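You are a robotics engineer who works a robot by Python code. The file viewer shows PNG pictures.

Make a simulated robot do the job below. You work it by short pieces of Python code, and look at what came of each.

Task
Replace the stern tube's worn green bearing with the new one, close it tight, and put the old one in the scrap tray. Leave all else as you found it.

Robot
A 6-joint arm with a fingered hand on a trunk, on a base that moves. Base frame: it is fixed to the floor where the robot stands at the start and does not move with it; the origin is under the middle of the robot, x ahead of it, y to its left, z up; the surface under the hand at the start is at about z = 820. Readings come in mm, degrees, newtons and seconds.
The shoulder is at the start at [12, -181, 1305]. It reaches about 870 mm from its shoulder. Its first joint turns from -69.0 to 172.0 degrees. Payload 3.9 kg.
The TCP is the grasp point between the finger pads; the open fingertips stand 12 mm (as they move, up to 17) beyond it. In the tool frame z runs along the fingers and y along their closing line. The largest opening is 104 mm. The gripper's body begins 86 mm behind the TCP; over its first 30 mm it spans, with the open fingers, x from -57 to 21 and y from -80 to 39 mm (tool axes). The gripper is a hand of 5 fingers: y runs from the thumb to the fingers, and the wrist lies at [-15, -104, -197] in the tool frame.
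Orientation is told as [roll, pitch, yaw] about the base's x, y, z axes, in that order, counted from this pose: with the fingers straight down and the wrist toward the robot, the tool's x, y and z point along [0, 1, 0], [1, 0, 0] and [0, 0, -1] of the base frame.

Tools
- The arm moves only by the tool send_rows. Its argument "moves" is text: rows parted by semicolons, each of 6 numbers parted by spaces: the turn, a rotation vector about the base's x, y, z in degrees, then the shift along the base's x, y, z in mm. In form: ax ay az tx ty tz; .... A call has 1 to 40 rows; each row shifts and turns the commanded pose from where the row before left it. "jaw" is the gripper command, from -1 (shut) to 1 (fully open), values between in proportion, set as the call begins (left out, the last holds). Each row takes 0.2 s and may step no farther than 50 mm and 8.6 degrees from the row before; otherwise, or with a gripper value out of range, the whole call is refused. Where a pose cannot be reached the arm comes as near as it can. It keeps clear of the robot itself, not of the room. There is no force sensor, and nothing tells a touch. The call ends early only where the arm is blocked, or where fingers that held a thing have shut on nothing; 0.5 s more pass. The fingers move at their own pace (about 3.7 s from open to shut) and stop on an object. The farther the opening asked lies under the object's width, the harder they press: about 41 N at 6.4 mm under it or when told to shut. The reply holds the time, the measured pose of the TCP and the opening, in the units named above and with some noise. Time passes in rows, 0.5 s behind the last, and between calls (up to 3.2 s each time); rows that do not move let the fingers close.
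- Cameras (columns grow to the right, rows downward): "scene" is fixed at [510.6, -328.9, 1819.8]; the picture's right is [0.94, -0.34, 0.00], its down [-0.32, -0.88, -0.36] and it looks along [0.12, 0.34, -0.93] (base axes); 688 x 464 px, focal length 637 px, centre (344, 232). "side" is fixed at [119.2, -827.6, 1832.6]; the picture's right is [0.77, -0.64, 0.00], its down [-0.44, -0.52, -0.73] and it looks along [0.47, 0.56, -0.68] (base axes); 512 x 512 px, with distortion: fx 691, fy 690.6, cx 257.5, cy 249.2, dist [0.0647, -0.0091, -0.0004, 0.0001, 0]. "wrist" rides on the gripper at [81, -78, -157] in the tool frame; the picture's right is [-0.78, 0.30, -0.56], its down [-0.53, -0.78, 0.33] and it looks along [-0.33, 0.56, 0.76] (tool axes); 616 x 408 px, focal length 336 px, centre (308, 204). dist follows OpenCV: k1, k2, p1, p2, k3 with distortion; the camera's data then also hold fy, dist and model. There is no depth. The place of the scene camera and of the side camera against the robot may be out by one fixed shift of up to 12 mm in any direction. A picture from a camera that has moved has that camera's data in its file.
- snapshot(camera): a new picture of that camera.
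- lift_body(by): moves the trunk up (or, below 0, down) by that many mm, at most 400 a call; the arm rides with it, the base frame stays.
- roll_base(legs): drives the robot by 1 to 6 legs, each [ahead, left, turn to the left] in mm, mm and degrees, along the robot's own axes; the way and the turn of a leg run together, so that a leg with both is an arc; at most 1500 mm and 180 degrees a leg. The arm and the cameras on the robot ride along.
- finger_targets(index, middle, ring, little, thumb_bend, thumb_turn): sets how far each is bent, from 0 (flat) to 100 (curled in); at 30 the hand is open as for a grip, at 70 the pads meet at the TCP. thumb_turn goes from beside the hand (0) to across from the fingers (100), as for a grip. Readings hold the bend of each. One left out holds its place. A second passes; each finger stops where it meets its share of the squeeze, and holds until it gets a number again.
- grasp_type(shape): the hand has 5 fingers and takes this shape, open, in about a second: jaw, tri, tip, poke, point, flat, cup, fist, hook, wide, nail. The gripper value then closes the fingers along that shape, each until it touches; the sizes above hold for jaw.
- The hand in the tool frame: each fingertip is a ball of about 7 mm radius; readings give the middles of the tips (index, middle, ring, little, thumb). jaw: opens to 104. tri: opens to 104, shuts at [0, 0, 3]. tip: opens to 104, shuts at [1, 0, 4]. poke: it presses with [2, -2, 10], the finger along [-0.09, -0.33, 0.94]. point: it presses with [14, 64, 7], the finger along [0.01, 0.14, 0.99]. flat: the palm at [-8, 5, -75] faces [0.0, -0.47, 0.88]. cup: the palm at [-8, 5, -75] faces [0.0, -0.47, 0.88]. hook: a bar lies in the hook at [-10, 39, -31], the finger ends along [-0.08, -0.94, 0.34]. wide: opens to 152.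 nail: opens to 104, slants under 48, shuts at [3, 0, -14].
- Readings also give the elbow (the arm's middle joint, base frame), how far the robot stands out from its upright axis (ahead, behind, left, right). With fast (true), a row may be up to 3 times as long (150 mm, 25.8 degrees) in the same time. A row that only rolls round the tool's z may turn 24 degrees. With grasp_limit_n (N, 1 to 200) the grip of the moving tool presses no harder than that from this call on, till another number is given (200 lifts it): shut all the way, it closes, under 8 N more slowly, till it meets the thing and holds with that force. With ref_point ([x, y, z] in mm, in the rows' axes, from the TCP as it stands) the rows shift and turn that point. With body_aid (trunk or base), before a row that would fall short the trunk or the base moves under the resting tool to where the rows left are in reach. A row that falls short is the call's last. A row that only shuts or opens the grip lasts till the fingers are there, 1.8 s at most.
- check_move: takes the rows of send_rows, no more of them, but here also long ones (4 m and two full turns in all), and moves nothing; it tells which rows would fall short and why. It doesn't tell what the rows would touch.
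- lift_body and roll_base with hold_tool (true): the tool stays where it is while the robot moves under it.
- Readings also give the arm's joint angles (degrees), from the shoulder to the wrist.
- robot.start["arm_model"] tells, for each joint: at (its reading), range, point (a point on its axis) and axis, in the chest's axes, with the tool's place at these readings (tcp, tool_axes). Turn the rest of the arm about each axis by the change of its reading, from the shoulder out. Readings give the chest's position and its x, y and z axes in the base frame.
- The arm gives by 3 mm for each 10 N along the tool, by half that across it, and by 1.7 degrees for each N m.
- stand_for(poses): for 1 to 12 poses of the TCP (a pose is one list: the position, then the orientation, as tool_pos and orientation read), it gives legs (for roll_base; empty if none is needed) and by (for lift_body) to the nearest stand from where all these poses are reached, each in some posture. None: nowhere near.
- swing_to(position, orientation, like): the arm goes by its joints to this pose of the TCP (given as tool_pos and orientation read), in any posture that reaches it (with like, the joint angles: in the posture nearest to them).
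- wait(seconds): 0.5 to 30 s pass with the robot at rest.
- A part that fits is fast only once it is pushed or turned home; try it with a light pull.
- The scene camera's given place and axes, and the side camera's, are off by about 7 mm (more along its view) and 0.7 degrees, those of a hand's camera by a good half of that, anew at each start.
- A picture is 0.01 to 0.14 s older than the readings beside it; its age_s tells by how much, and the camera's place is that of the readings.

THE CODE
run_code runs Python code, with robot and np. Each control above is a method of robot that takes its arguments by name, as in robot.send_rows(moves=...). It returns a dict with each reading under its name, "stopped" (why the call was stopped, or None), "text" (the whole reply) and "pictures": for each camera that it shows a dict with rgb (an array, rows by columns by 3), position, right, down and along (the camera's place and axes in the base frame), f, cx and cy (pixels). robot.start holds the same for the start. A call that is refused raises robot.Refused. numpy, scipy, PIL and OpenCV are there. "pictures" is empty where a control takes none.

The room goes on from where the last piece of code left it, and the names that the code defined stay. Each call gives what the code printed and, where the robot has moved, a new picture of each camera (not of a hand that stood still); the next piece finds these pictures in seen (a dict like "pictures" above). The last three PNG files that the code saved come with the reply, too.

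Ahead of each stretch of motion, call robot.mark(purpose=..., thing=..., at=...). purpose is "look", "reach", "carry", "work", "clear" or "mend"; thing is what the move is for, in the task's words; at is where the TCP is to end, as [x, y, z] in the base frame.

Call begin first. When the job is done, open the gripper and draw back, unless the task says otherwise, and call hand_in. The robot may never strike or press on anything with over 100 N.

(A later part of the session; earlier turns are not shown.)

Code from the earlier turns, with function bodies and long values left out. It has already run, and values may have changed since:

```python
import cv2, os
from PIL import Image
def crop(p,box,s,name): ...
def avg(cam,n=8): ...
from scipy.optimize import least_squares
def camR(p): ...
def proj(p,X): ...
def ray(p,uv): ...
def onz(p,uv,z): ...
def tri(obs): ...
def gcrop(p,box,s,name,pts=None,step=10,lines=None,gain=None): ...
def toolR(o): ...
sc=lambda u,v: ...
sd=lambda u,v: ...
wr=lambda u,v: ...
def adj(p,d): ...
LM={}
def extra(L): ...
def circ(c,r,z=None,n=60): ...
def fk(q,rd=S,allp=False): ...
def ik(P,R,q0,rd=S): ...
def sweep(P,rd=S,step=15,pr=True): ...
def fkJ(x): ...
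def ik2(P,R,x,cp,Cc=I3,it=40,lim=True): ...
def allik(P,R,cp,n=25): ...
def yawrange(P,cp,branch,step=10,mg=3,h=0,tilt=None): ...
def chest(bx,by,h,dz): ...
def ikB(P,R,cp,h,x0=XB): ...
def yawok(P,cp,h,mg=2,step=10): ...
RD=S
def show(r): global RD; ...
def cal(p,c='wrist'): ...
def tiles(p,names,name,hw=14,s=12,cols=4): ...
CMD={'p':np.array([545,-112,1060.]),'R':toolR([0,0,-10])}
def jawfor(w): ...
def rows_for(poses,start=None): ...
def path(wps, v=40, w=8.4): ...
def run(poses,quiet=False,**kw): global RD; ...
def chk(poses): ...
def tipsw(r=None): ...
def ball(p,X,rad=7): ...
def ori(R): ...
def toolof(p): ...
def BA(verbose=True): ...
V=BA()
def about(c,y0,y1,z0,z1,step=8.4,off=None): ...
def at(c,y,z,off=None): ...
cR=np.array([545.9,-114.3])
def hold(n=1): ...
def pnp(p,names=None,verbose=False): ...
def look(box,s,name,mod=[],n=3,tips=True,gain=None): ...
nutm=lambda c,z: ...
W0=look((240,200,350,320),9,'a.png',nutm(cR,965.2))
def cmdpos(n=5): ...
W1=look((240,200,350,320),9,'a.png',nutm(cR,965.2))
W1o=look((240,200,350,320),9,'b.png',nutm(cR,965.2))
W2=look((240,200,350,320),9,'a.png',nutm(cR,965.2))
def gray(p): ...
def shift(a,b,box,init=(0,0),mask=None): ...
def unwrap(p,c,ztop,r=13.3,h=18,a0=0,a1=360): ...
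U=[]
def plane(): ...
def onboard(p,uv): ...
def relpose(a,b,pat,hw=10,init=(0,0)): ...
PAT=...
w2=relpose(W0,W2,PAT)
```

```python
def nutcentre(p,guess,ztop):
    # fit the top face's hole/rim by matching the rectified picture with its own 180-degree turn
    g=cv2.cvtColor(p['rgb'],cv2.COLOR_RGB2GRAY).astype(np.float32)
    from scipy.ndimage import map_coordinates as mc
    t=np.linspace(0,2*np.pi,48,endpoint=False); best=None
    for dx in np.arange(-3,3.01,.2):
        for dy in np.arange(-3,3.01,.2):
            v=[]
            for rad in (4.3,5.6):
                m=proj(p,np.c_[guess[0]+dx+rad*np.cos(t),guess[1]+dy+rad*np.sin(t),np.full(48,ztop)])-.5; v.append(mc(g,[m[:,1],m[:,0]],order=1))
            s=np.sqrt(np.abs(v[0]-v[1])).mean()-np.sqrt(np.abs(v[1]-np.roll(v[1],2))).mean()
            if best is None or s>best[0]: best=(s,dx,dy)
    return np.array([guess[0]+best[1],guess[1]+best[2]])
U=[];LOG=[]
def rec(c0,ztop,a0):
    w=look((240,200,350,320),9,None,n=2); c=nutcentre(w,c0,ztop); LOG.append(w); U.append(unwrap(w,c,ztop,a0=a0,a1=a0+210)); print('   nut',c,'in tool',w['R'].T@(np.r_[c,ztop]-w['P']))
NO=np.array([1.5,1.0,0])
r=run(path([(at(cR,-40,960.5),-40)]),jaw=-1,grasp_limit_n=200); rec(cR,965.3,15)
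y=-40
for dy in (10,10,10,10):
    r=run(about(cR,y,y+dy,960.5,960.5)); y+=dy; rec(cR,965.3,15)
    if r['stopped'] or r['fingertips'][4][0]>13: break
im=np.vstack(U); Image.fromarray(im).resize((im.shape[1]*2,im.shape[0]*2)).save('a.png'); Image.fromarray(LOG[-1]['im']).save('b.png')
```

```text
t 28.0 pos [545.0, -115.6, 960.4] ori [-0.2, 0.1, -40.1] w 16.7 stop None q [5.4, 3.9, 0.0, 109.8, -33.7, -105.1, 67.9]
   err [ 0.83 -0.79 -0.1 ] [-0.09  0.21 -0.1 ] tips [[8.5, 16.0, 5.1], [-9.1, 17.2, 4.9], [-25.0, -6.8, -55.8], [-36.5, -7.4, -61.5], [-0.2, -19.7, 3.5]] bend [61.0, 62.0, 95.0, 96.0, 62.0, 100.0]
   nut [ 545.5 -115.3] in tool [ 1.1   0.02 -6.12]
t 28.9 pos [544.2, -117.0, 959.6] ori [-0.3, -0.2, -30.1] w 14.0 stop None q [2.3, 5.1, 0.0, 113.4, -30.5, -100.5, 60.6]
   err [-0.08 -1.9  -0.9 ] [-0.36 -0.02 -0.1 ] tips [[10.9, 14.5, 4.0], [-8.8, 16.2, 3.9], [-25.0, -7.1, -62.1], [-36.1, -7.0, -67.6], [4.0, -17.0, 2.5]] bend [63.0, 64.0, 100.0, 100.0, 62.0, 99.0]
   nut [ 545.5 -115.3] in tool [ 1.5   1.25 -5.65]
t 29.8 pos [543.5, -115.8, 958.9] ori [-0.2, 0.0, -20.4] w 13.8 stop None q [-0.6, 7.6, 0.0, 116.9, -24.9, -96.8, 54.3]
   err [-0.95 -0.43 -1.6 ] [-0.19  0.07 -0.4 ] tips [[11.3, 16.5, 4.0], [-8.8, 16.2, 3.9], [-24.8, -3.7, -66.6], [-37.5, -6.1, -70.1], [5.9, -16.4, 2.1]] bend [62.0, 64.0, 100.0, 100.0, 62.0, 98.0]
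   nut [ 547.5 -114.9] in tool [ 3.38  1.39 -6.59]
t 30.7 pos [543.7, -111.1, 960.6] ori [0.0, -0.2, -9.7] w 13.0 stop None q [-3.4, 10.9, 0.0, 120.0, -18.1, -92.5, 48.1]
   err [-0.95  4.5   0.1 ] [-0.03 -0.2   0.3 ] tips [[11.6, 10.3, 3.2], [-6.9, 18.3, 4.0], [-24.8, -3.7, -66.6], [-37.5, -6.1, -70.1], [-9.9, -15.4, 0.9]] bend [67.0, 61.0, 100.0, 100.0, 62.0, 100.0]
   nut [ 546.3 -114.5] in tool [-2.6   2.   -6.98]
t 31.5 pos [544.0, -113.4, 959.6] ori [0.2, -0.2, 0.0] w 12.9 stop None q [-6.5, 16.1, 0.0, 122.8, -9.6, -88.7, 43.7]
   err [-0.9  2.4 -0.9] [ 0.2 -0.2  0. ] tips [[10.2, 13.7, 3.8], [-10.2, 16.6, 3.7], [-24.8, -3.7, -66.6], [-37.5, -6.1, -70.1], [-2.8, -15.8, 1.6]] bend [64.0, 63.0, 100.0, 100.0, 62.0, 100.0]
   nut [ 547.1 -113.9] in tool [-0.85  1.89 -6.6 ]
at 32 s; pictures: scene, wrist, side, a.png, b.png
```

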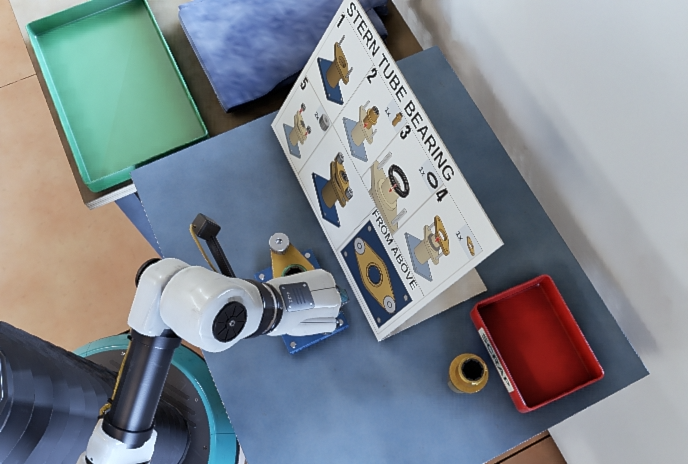

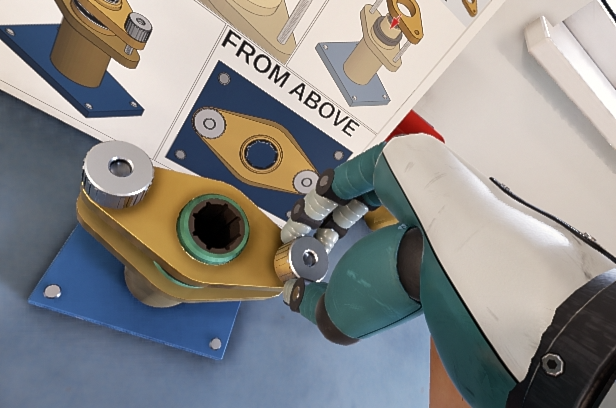

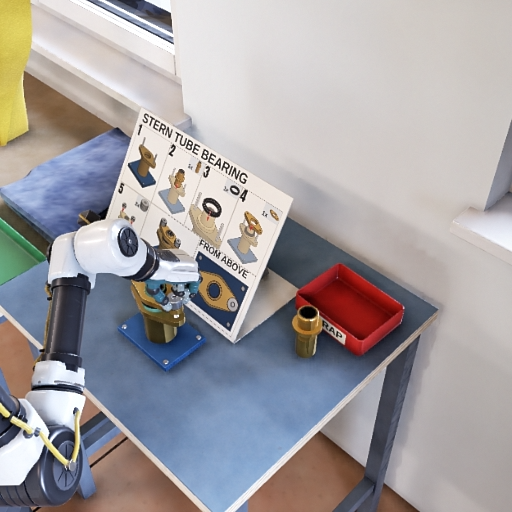

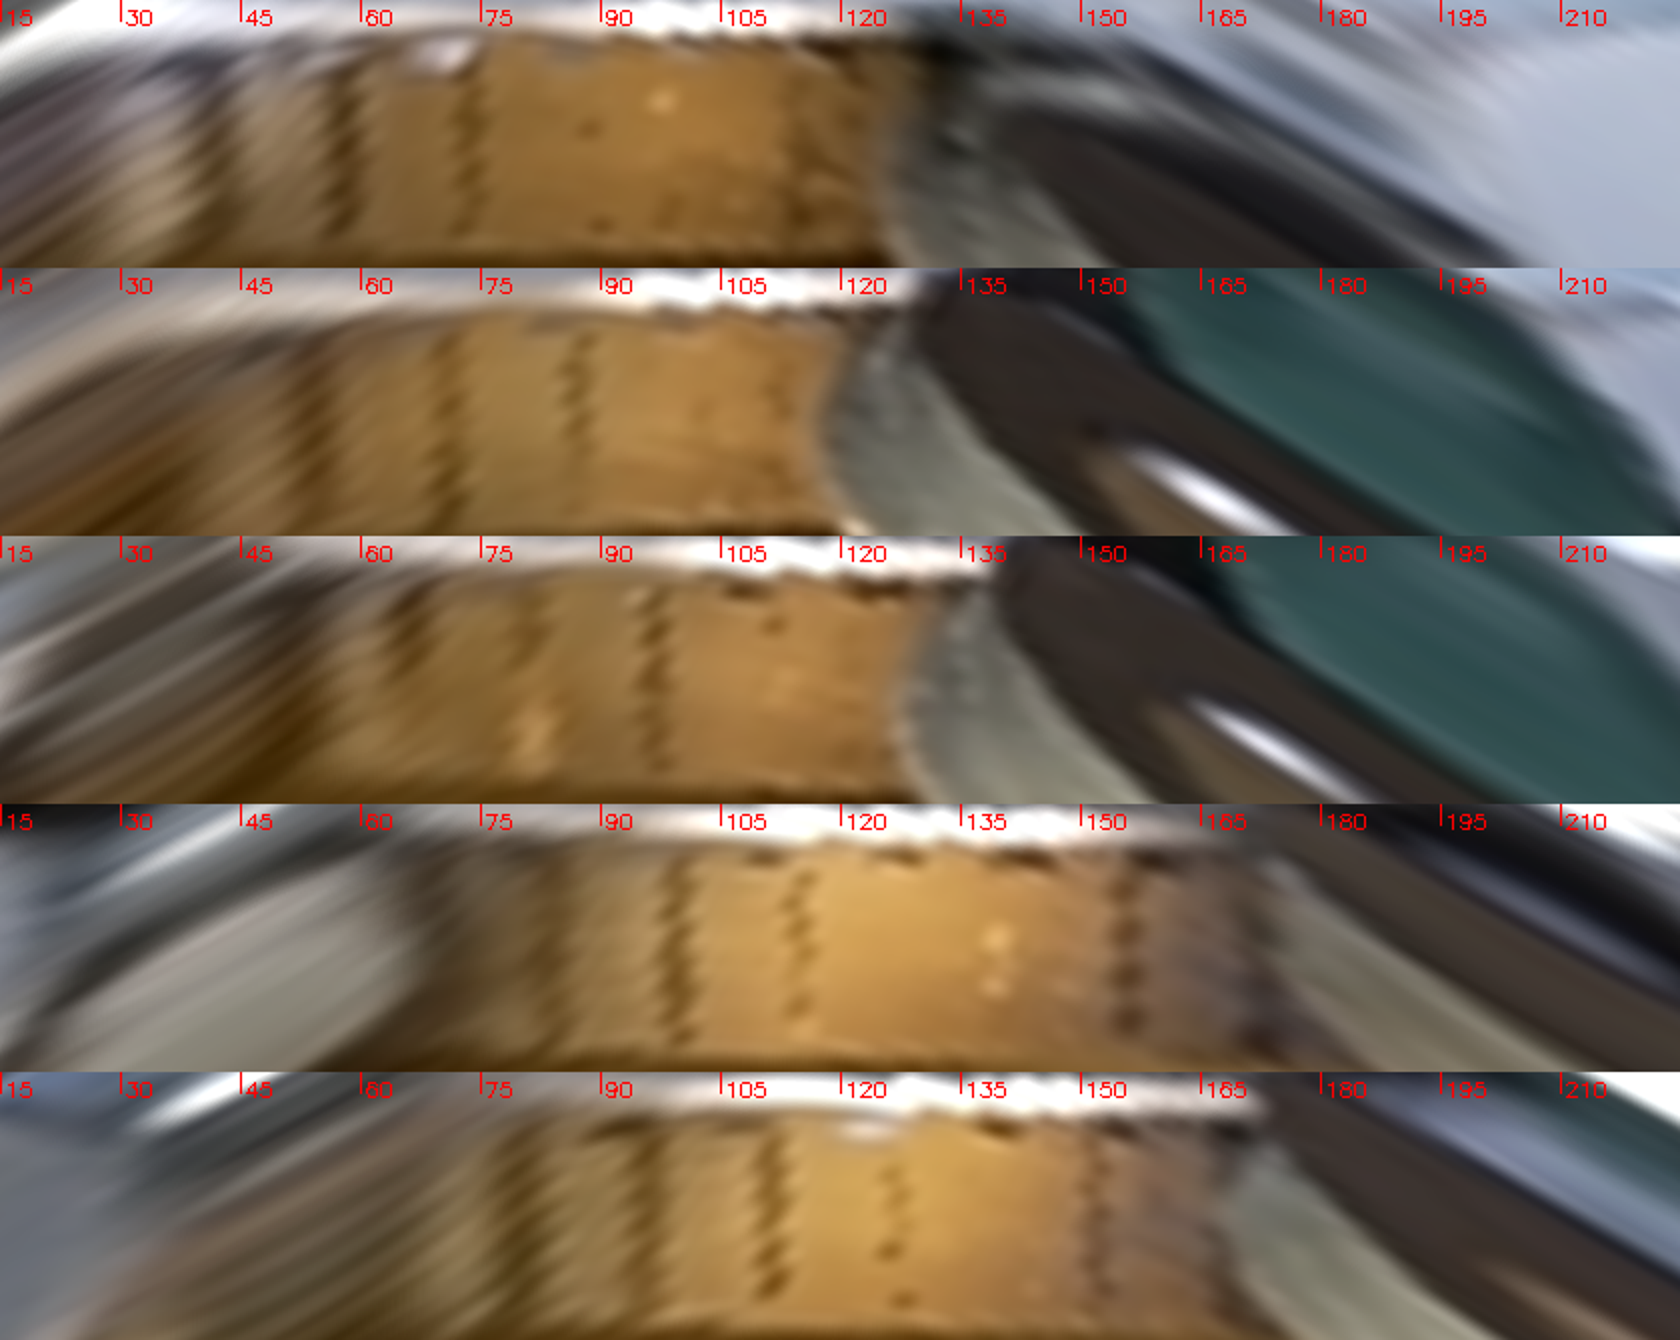

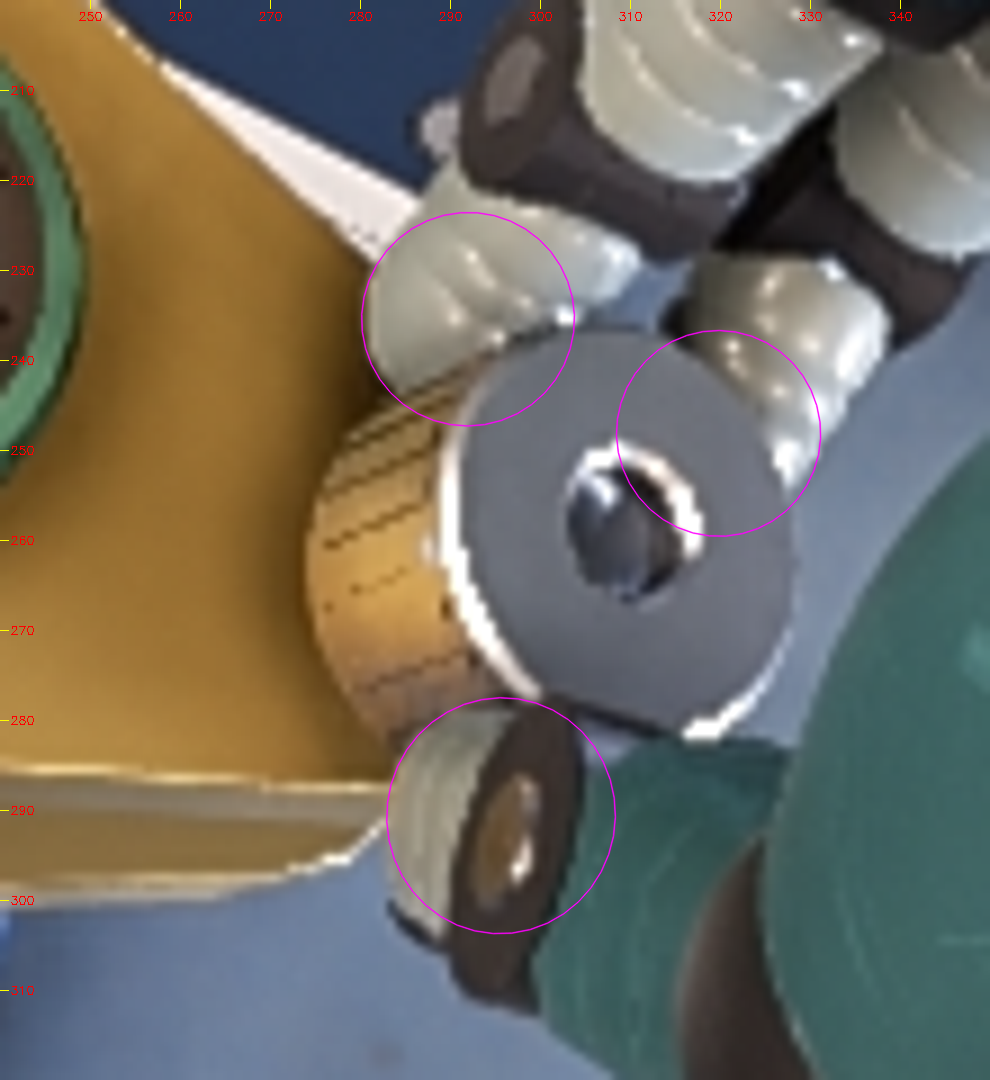

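```python
NO=np.array([0,1.0,0])
r=run(about(cR,0,140,960.5,961.5),grasp_limit_n=15)
W3=look((240,200,350,320),9,'b.png',nutm(cR,965.2))
r=run(hold(1),jaw=jawfor(38))
r=run(about(cR,140,-40,961.5,962))
W4=look((240,200,350,320),9,'a.png',nutm(cR,965.2))
def rise(w,ref=W2,c=(545.9,-114.5),z0=965.3,guess=0,pat=PAT):
    w=relpose(ref,w,pat); out=[]
    for b in [(283,250,297,272)]:
        uv=np.array(((b[0]+b[2])/2,(b[1]+b[3])/2)); X=onz(ref,uv,z0); a=proj(w,X+[0,0,guess])[0]; d=proj(w,X+[0,0,guess+1])[0]-a
        s,cc=shift(ref,w,b,a-uv); e=uv+s-a; out.append((round(guess+e@d/(d@d),2),round(float(d[0]*e[1]-d[1]*e[0]),2),cc))
    return out,w
print(rise(W4)[0])
```

```text
t 35.5 pos [545.4, -115.6, 960.1] ori [-0.1, -0.2, 140.1] w 17.1 stop None q [13.9, 42.3, 0.0, 96.9, 82.9, -108.2, -82.4]
   err [-1.27 -0.66 -1.4 ] [0.21 0.09 0.1 ] tips [[8.4, 14.2, 5.6], [-9.8, 16.0, 4.0], [-24.8, -3.7, -66.6], [-36.9, -5.9, -71.1], [1.8, -17.9, 3.0]] bend [63.0, 64.0, 100.0, 100.0, 62.0, 100.0]
t 36.8 pos [546.3, -114.0, 962.6] ori [-0.2, -0.1, 140.0] w 38.0 stop None q [14.0, 42.4, 0.0, 97.1, 82.8, -108.0, -82.0]
   err [-0.37  0.94  1.1 ] [ 0.22 -0.05 -0.  ] tips [[8.0, 25.7, 4.7], [-8.7, 26.1, 3.4], [-25.6, -6.3, -59.5], [-37.4, -8.2, -62.6], [0.1, -27.3, 2.4]] bend [55.0, 55.0, 97.0, 97.0, 55.0, 100.0]
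t 41.7 pos [544.9, -111.7, 960.6] ori [0.3, 0.1, -40.2] w 38.0 stop None q [5.7, 3.5, 0.0, 109.8, -34.1, -105.1, 68.0]
   err [-0.23  1.96 -1.4 ] [ 0.29 -0.12 -0.2 ] tips [[8.0, 25.7, 4.7], [-8.7, 26.1, 3.4], [-24.7, -7.3, -56.1], [-36.6, -8.4, -63.0], [0.1, -27.3, 2.4]] bend [55.0, 55.0, 95.0, 96.0, 55.0, 100.0]
n 20 rms 0.107
[(np.float64(0.47), -0.45, 0.957)]
at 42 s; pictures: scene, wrist, side, b.png, a.png
```

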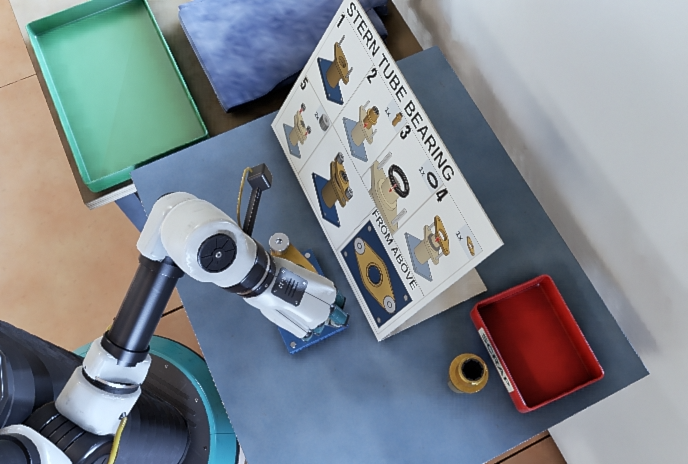

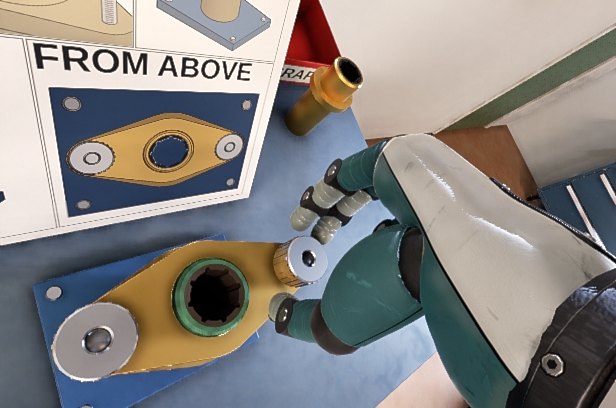

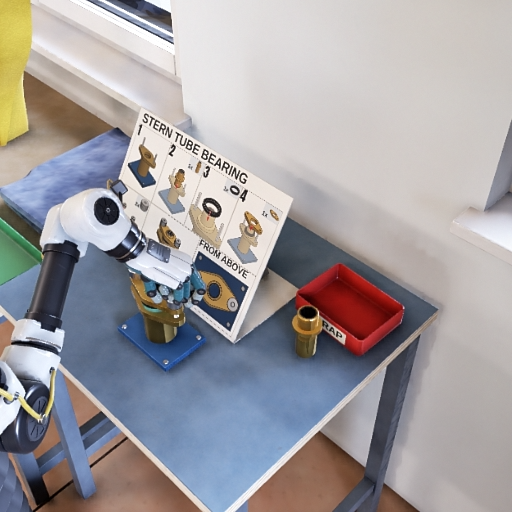

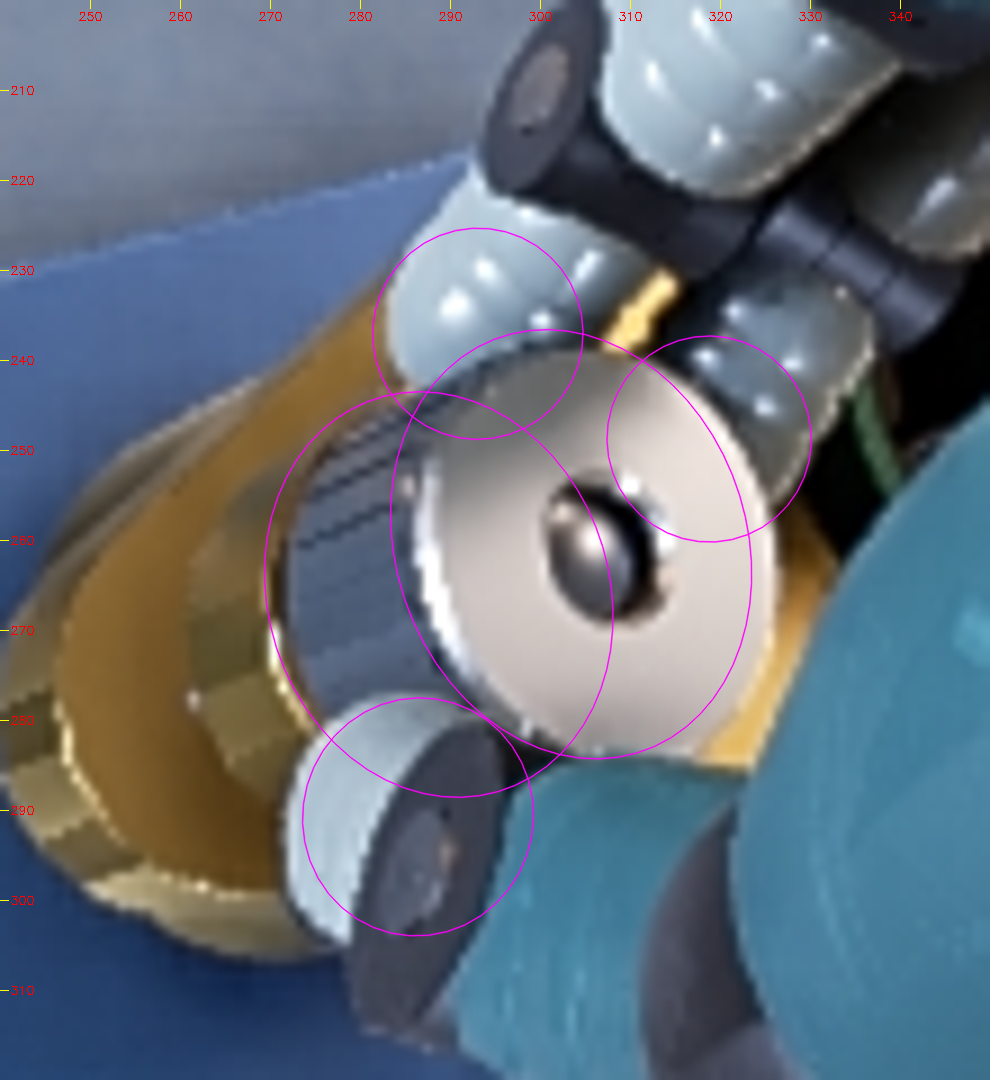

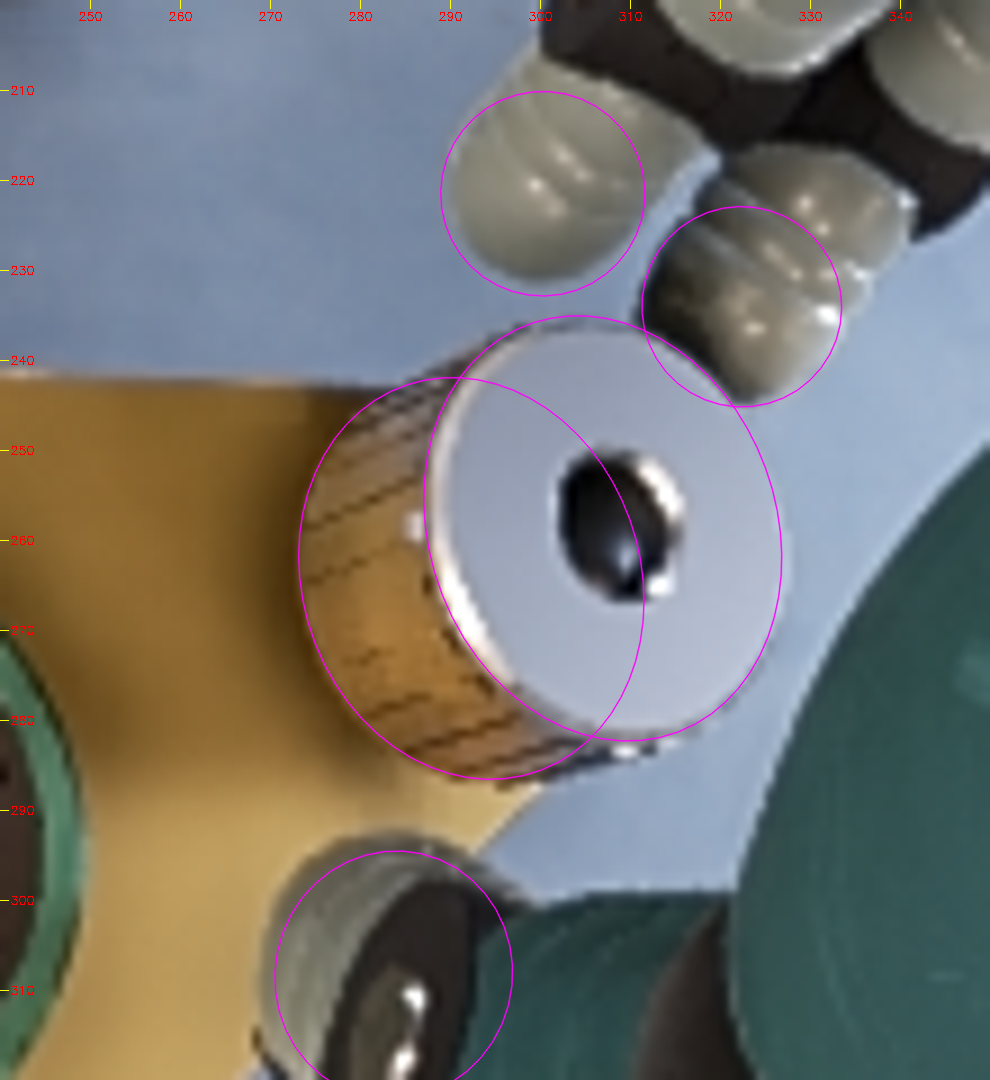

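```python
NO=np.zeros(3)
def match(a,b,box,rad=8,init=(0,0)):
    A=gray(a)[box[1]:box[3],box[0]:box[2]]; ix,iy=int(round(init[0])),int(round(init[1]))
    B=gray(b)[box[1]+iy-rad:box[3]+iy+rad,box[0]+ix-rad:box[2]+ix+rad]
    m=cv2.matchTemplate(B,A,cv2.TM_CCOEFF_NORMED); _,mx,_,l=cv2.minMaxLoc(m); s=np.array([l[0]-rad+ix,l[1]-rad+iy],float)
    try:
        s2,cc=shift(a,b,box,s)
        if np.abs(s2-s).max()<1.5: return s2,cc
    except cv2.error: pass
    return s,round(mx,3)
def riseEnd(w,ref=W1o,g=0):
    n,c1=match(ref,w,(279,248,295,280)); f,c2=match(ref,w,(240,270,262,304),init=(-0.7*g,0.25*g))
    X=onz(ref,(251,287),922); o,d=ray(w,np.array([251,287])+f); e=X-(o+d*((X-o)@d)); w=dict(w); w['position']=w['position']+e
    X=onz(ref,(287,264),965.3); a=proj(w,X+[0,0,g])[0]; d=proj(w,X+[0,0,g+1])[0]-a; e=np.array([287,264])+n-a
    return round(float(g+e@d/(d@d)),2),c1,c2
print(riseEnd(W3),riseEnd(W1))
up=0.6; nstroke=1; ims=[]
for i in range(4):
    z=961+up
    r=run(path([(at(cR,-40,z),-40)])+hold(1),jaw=-1,grasp_limit_n=12,quiet=True)
    r=run(about(cR,-40,140,z,z+3)); nstroke+=1
    w=look((230,210,340,310),6,None,tips=False,n=2); ims.append(w['im']); m=riseEnd(w,g=up+0.6); print('stroke',nstroke,'rise',m); up+=0.625
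    if r['stopped'] or m[0]>up+1.2 or min(m[1:])<0.8: break
    if i==3: break
    r=run(hold(1),jaw=jawfor(40),quiet=True)
    r=run(about(cR,140,-40,z+3,z+3,step=12),quiet=True)
    if r['stopped']: break
Image.fromarray(np.hstack(ims)).save('a.png')
```

```text
(0.69, 0.9, 0.988) (0.9, 0.76, 0.94)
t 47.4 pos [544.5, -115.7, 962.6] ori [-0.3, -0.4, 139.9] w 20.3 stop None q [13.7, 43.0, 0.0, 97.3, 83.6, -107.6, -82.1]
   err [-1.4 -1.4 -2. ] [ 0.49  0.11 -0.1 ] tips [[8.3, 14.1, 3.6], [-9.8, 15.8, 4.2], [-24.8, -3.8, -66.0], [-36.9, -5.7, -69.2], [-0.1, -19.6, 3.7]] bend [64.0, 63.0, 100.0, 100.0, 61.0, 100.0]
stroke 2 rise (1.14, 0.895, 0.986)
t 58.1 pos [546.8, -115.9, 962.7] ori [-0.4, 0.0, 139.7] w 20.5 stop None q [13.6, 42.9, 0.0, 97.4, 83.3, -107.5, -81.8]
   err [ 0.9  -1.6  -2.52] [ 0.31 -0.26 -0.3 ] tips [[8.2, 16.6, 4.5], [-8.5, 16.1, 2.7], [-25.0, -4.3, -65.3], [-36.6, -5.7, -69.6], [1.4, -18.6, 2.8]] bend [63.0, 63.0, 100.0, 100.0, 62.0, 100.0]
stroke 3 rise (1.88, 0.93, 0.991)
t 68.9 pos [544.9, -114.9, 962.0] ori [-0.1, -0.3, 139.9] w 22.6 stop None q [14.0, 42.6, 0.0, 97.2, 83.2, -108.2, -81.9]
   err [-1.   -0.6  -3.85] [ 0.27  0.17 -0.1 ] tips [[8.7, 16.0, 3.4], [-9.3, 15.4, 3.2], [-24.8, -4.7, -65.1], [-37.7, -4.5, -71.8], [0.3, -18.0, 2.0]] bend [64.0, 63.0, 100.0, 100.0, 61.0, 100.0]
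stroke 4 rise (2.17, 0.926, 0.985)
t 79.4 pos [545.1, -114.7, 963.4] ori [-0.3, -0.2, 139.8] w 18.9 stop None q [13.7, 43.0, 0.0, 97.5, 83.6, -107.5, -81.8]
   err [-0.8  -0.4  -3.08] [ 0.36 -0.04 -0.2 ] tips [[8.6, 16.0, 4.5], [-9.2, 16.3, 4.1], [-25.7, -4.9, -64.1], [-36.6, -4.8, -70.9], [1.4, -18.3, 2.5]] bend [63.0, 63.0, 100.0, 100.0, 62.0, 100.0]
stroke 5 rise (2.68, 0.893, 0.985)
at 79 s; pictures: scene, wrist, side
```

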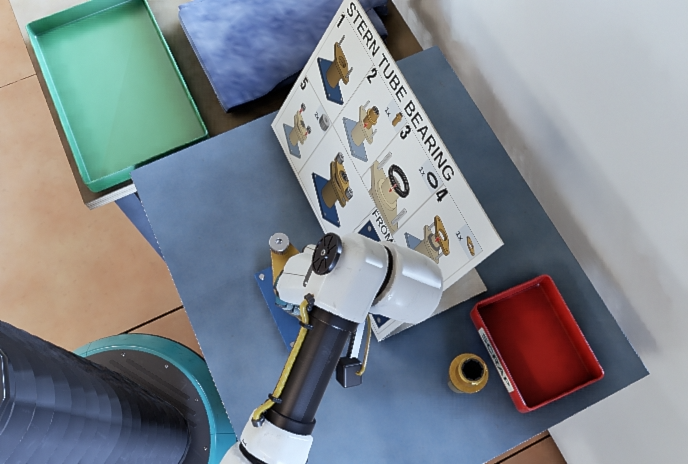

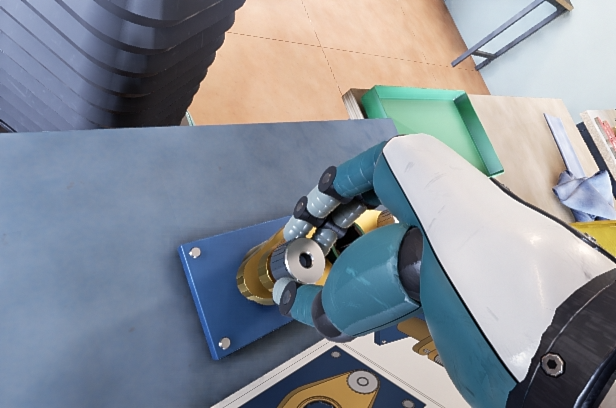

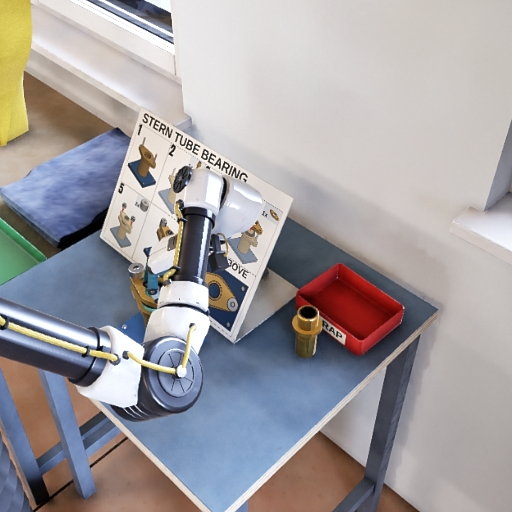

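```python
up=2.8; ims=[]
def unscrew(c,y0,y1,n,meas,zb=961):
    global up,nstroke
    for i in range(n):
        z=zb+up
        r=run(hold(1),jaw=jawfor(40),quiet=True)
        r=run(about(c,y1,y0,CMD['p'][2],CMD['p'][2],step=12),quiet=True)
        if r['stopped']: return 'stopped'
        r=run(path([(at(c,y0,z),y0)])+hold(1),jaw=-1,grasp_limit_n=12,quiet=True)
        if r['stopped']: return 'stopped'
        r=run(about(c,y0,y1,z,z+3),quiet=True); nstroke+=1
        w=look((230,210,340,310),5,None,tips=False,n=2); ims.append(w['im']); m=meas(w,g=up+0.6)
        print('stroke',nstroke,'rise',m,'err',np.array(r['tool_pos'])-CMD['p'],'w',r['grip_width'],r['fingertips'][4])
        if r['stopped'] or m[0]>up+0.6+1.0 or min(m[1:])<0.75: return 'check'
        up=0.5*(up+0.6)+0.5*m[0]
print(unscrew(cR,-40,140,6,riseEnd))
Image.fromarray(np.hstack(ims[-3:])).save('d.png')
```

```text
stroke 6 rise (3.51, 0.907, 0.983) err [-0.6 -0.4 -3.9] w 20.2 [0.7, -18.6, 1.9]
stroke 7 rise (4.21, 0.961, 0.986) err [-0.7  -0.6  -4.06] w 20.1 [0.6, -19.1, 2.6]
stroke 8 rise (4.7, 0.922, 0.98) err [-2.1  -0.3  -5.23] w 18.9 [0.3, -19.2, 2.6]
stroke 9 rise (5.7, 0.954, 0.981) err [-0.1   0.7  -6.12] w 20.1 [0.7, -19.2, 3.1]
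stroke 10 rise (6.2, 0.955, 0.98) err [-1.9   0.2  -7.01] w 18.9 [0.3, -19.6, 2.9]
stroke 11 rise (5.75, 0.873, 0.982) err [ 0.    0.   -8.25] w 19.0 [1.4, -19.2, 2.7]
None
at 144 s; pictures: scene, wrist, side, d.png
```

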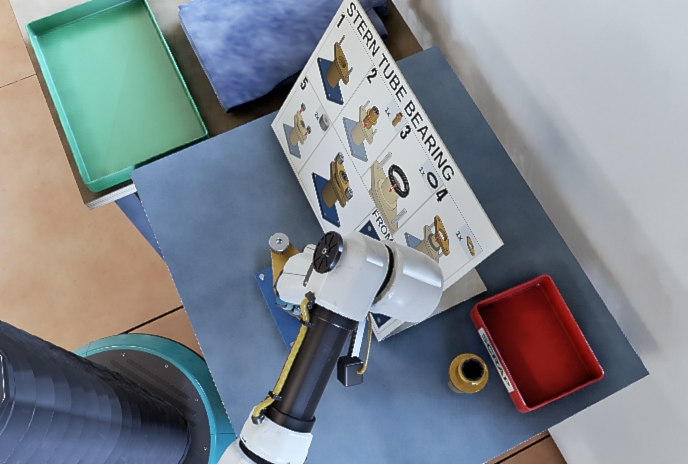

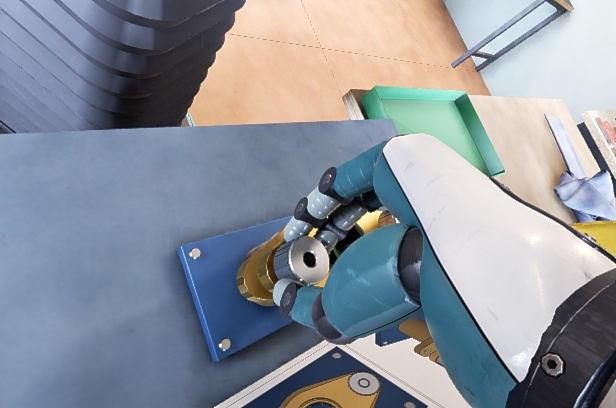

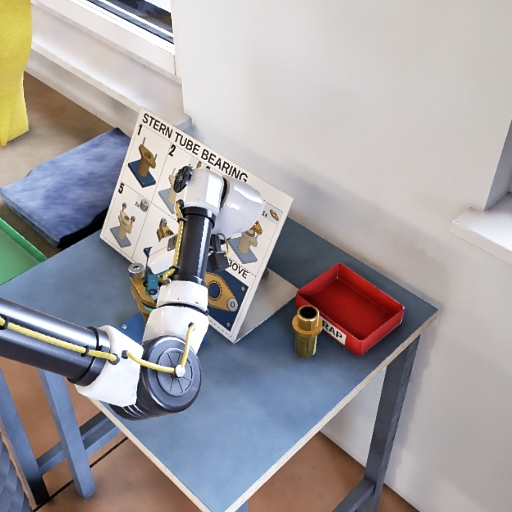

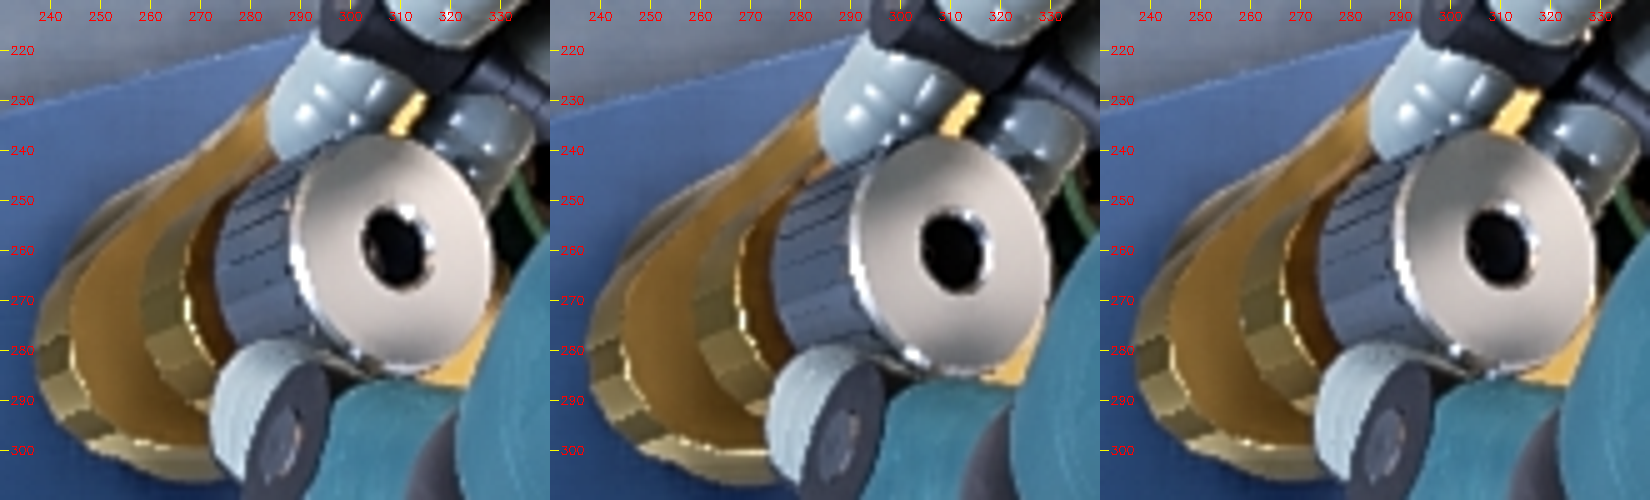

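```python
print(cmdpos(),CMD['p'],RD['tool_pos']); print(RD['text'])
W5=look((230,210,340,310),10,'a.png',nutm(cR,965.3+6.5))
```

```text
[ 545.81 -114.03  962.17] [ 545.9  -114.3   970.15] [545.9, -114.3, 961.9]
t: 143.6
tool_pos: [545.9, -114.3, 961.9]
orientation: [-0.2, -0.3, 139.8]
grip_width: 19.0
shape: tri
bend: [63.0, 64.0, 100.0, 100.0, 61.0, 100.0]
fingertips: [[8.9, 16.1, 3.5], [-10.1, 15.0, 4.1], [-24.7, -4.3, -65.7], [-37.1, -5.9, -71.1], [1.4, -19.2, 2.7]]
joint angles: [13.9, 42.6, 0.0, 97.1, 83.1, -107.8, -82.0]
elbow: [368.5, -335.7, 1120.9]
joints allow a turn about the tool's z of: [200.0, 0.0]
trunk travel left (down, up): [-452.0, 5.0]
robot x, y, heading: [32.8, -90.4, 39.8]
stands out: [455.0, 303.0, 289.0, 506.0]
chest position: [13.6, -111.7, 1349.1]
chest axes: [[0.7659, 0.6429, -0.0005], [-0.6429, 0.7659, 0.004], [0.0029, -0.0027, 1.0]]
at 144 s; pictures: scene, wrist, side, a.png
```

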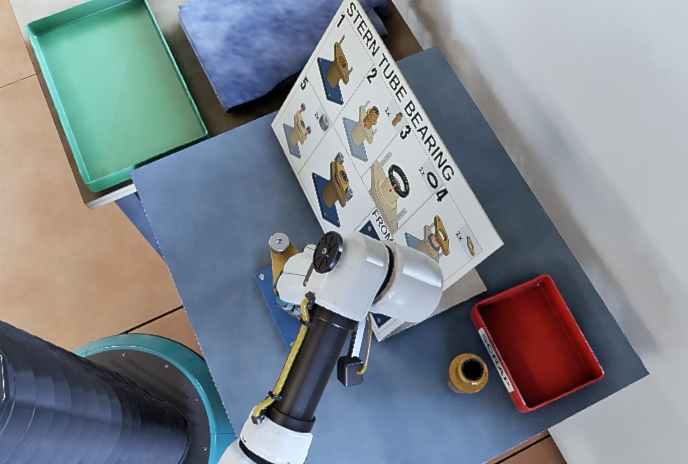

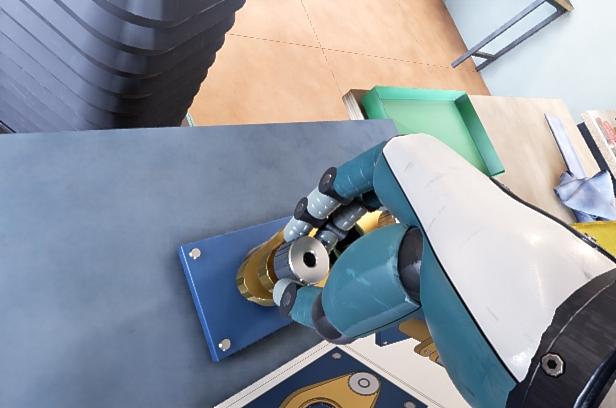

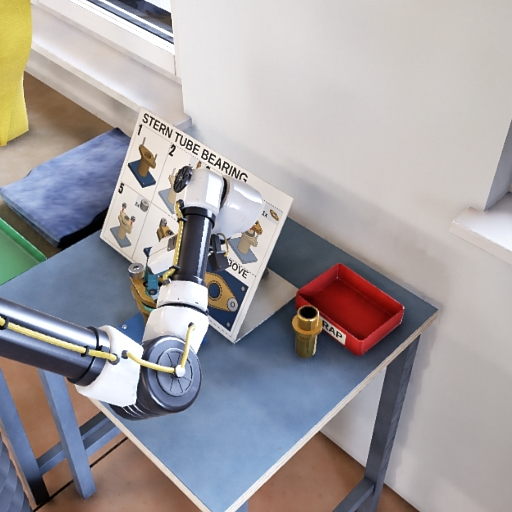

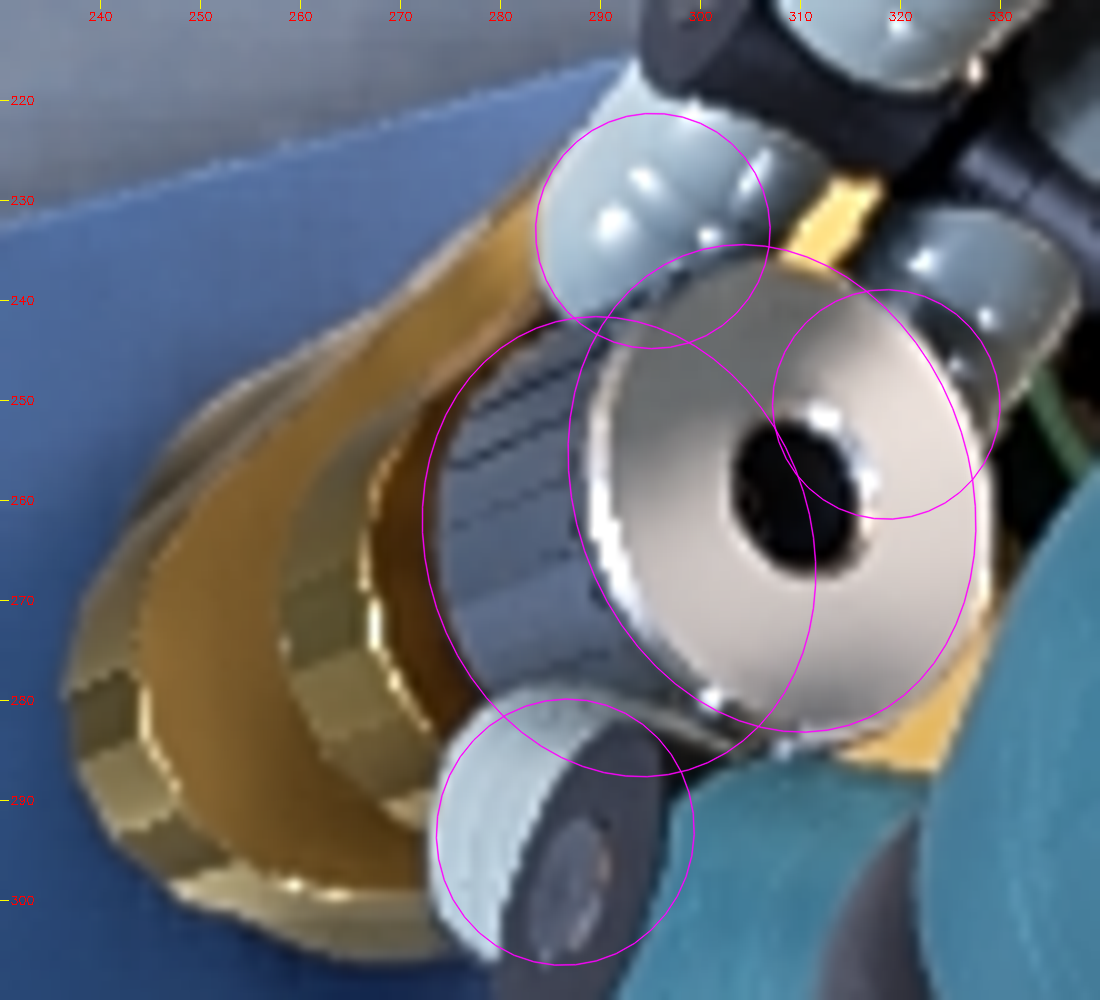

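```python
def sync(pr=True):
    c=cmdpos(3)
    if pr and np.abs(c-CMD['p']).max()>0.8: print('   sync',c-CMD['p'])
    if np.abs(c-CMD['p']).max()>0.8: CMD['p']=c
sync()
r=run(path([(CMD['p']+[0,0,4],140,4)]))
w=look((230,210,340,310),10,'a.png',nutm(cR,965.3+6.5)); print(riseEnd(w,g=8)); print(cmdpos(),CMD['p'])
```

```text
sync [-0.04  0.36 -8.05]
t 144.2 pos [545.1, -114.3, 966.7] ori [-0.3, -0.1, 139.8] w 18.6 stop None q [14.0, 43.0, 0.0, 97.7, 83.5, -107.8, -81.3]
   err [-0.76 -0.36  0.6 ] [ 0.29 -0.12 -0.2 ] tips [[8.9, 16.1, 3.5], [-8.1, 14.9, 5.3], [-24.7, -4.3, -65.7], [-37.1, -5.9, -71.1], [0.4, -19.2, 3.2]] bend [63.0, 63.0, 100.0, 100.0, 61.0, 100.0]
(10.6, 0.955, 0.964)
[ 545.54 -113.76  966.4 ] [ 545.86 -113.94  966.1 ]
at 144 s; pictures: scene, wrist, side, a.png
```

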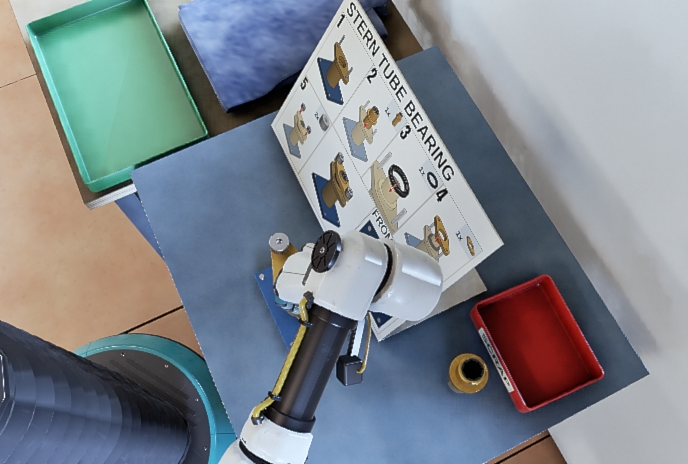

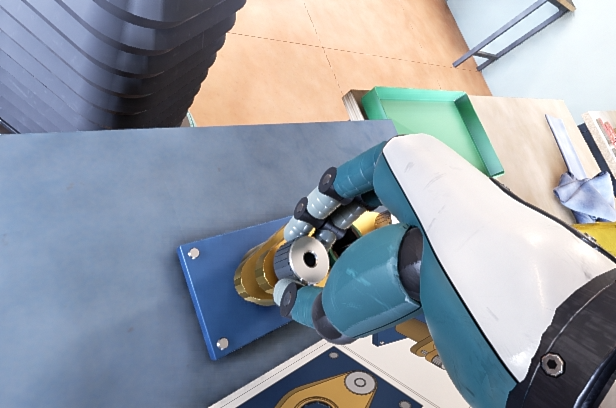

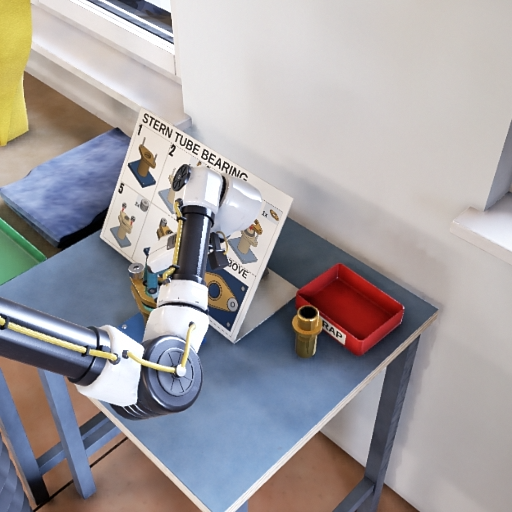

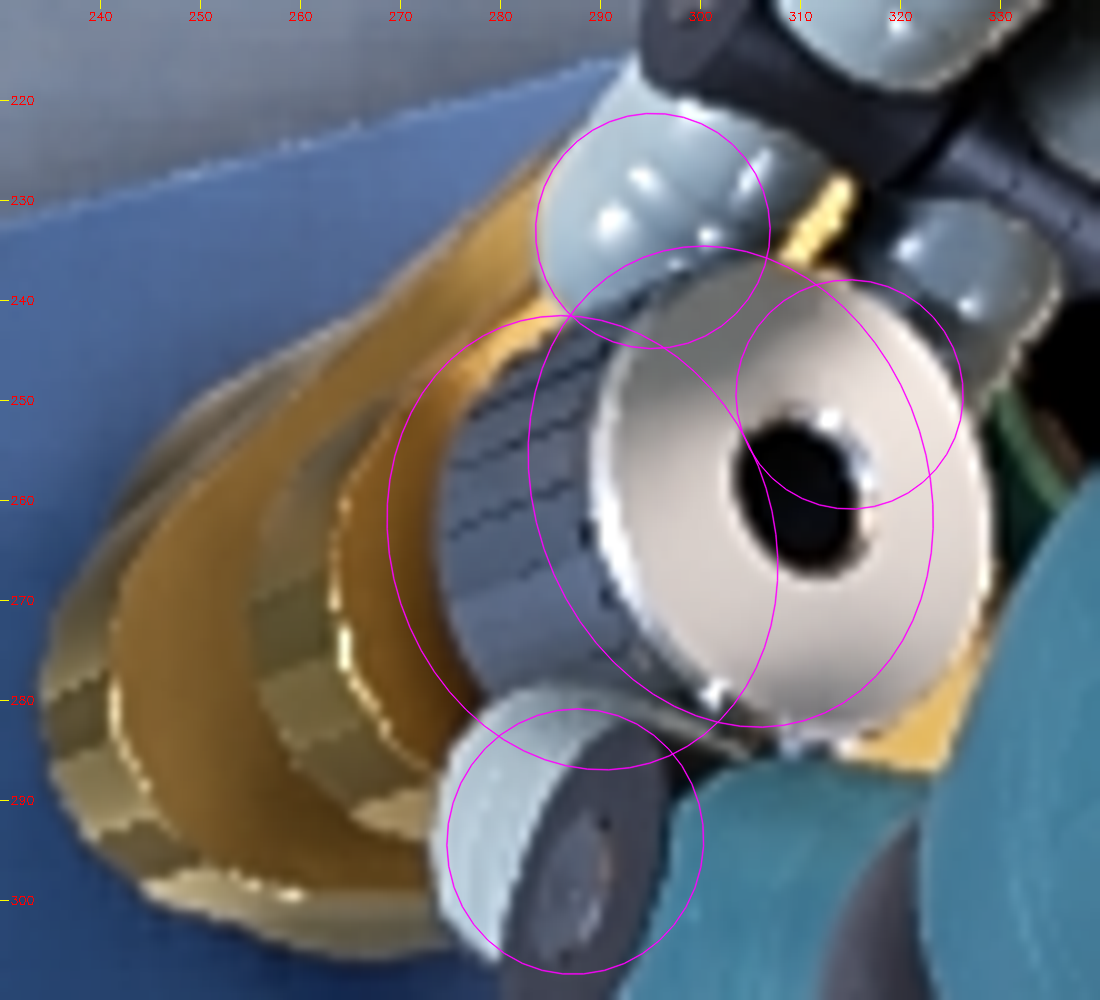

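```python
def tipz(m): return np.array(robot.check_move(moves=m)['fingertips at the last pose, as now bent (base frame)'])[:,2].mean()
print(tipz('0 0 0 0 0 0'),tipz(';'.join(['0 0 -4 0 0 0.136']*40)),tipz(';'.join(['0 0 -8.18 0 0 0.136']*22)),tipz('0 0 0 0 0 -2.4; 0 0 0 0 0 0'))
pkR=np.array([505,-215.]); pkL=np.array([445,-215.])
pp=path([(np.r_[cR,990],140,8),([535,-150,990],125,30),([510,-205,950],105,35),(np.r_[pkR,860],80,35),(np.r_[pkR,842],80,9)])
t=robot.check_move(moves=rows_for(pp))['text']; print(t)
if t.startswith('every'):
    robot.mark(purpose='carry',thing='right gland nut',at=[505,-215,833])
    r=run(pp)
    W6=look((230,200,350,320),8,'a.png')
```

```text
991.0 995.0 994.0 989.0
would fall short: row 7, 8 (row 7: the arm can't take that pose from this posture; short by 8.0 mm and 2.0 degrees; another posture of the arm reaches the last pose; with body_aid the robot looks for a place from which the rows are in reach)
fingertips at the last pose, as now bent (base frame): [[499.0, -198.0, 838.0], [516.0, -201.0, 837.0], [529.0, -223.0, 909.0], [540.0, -228.0, 914.0], [501.0, -234.0, 840.0]]
at 144 s; pictures: scene, wrist, side
```

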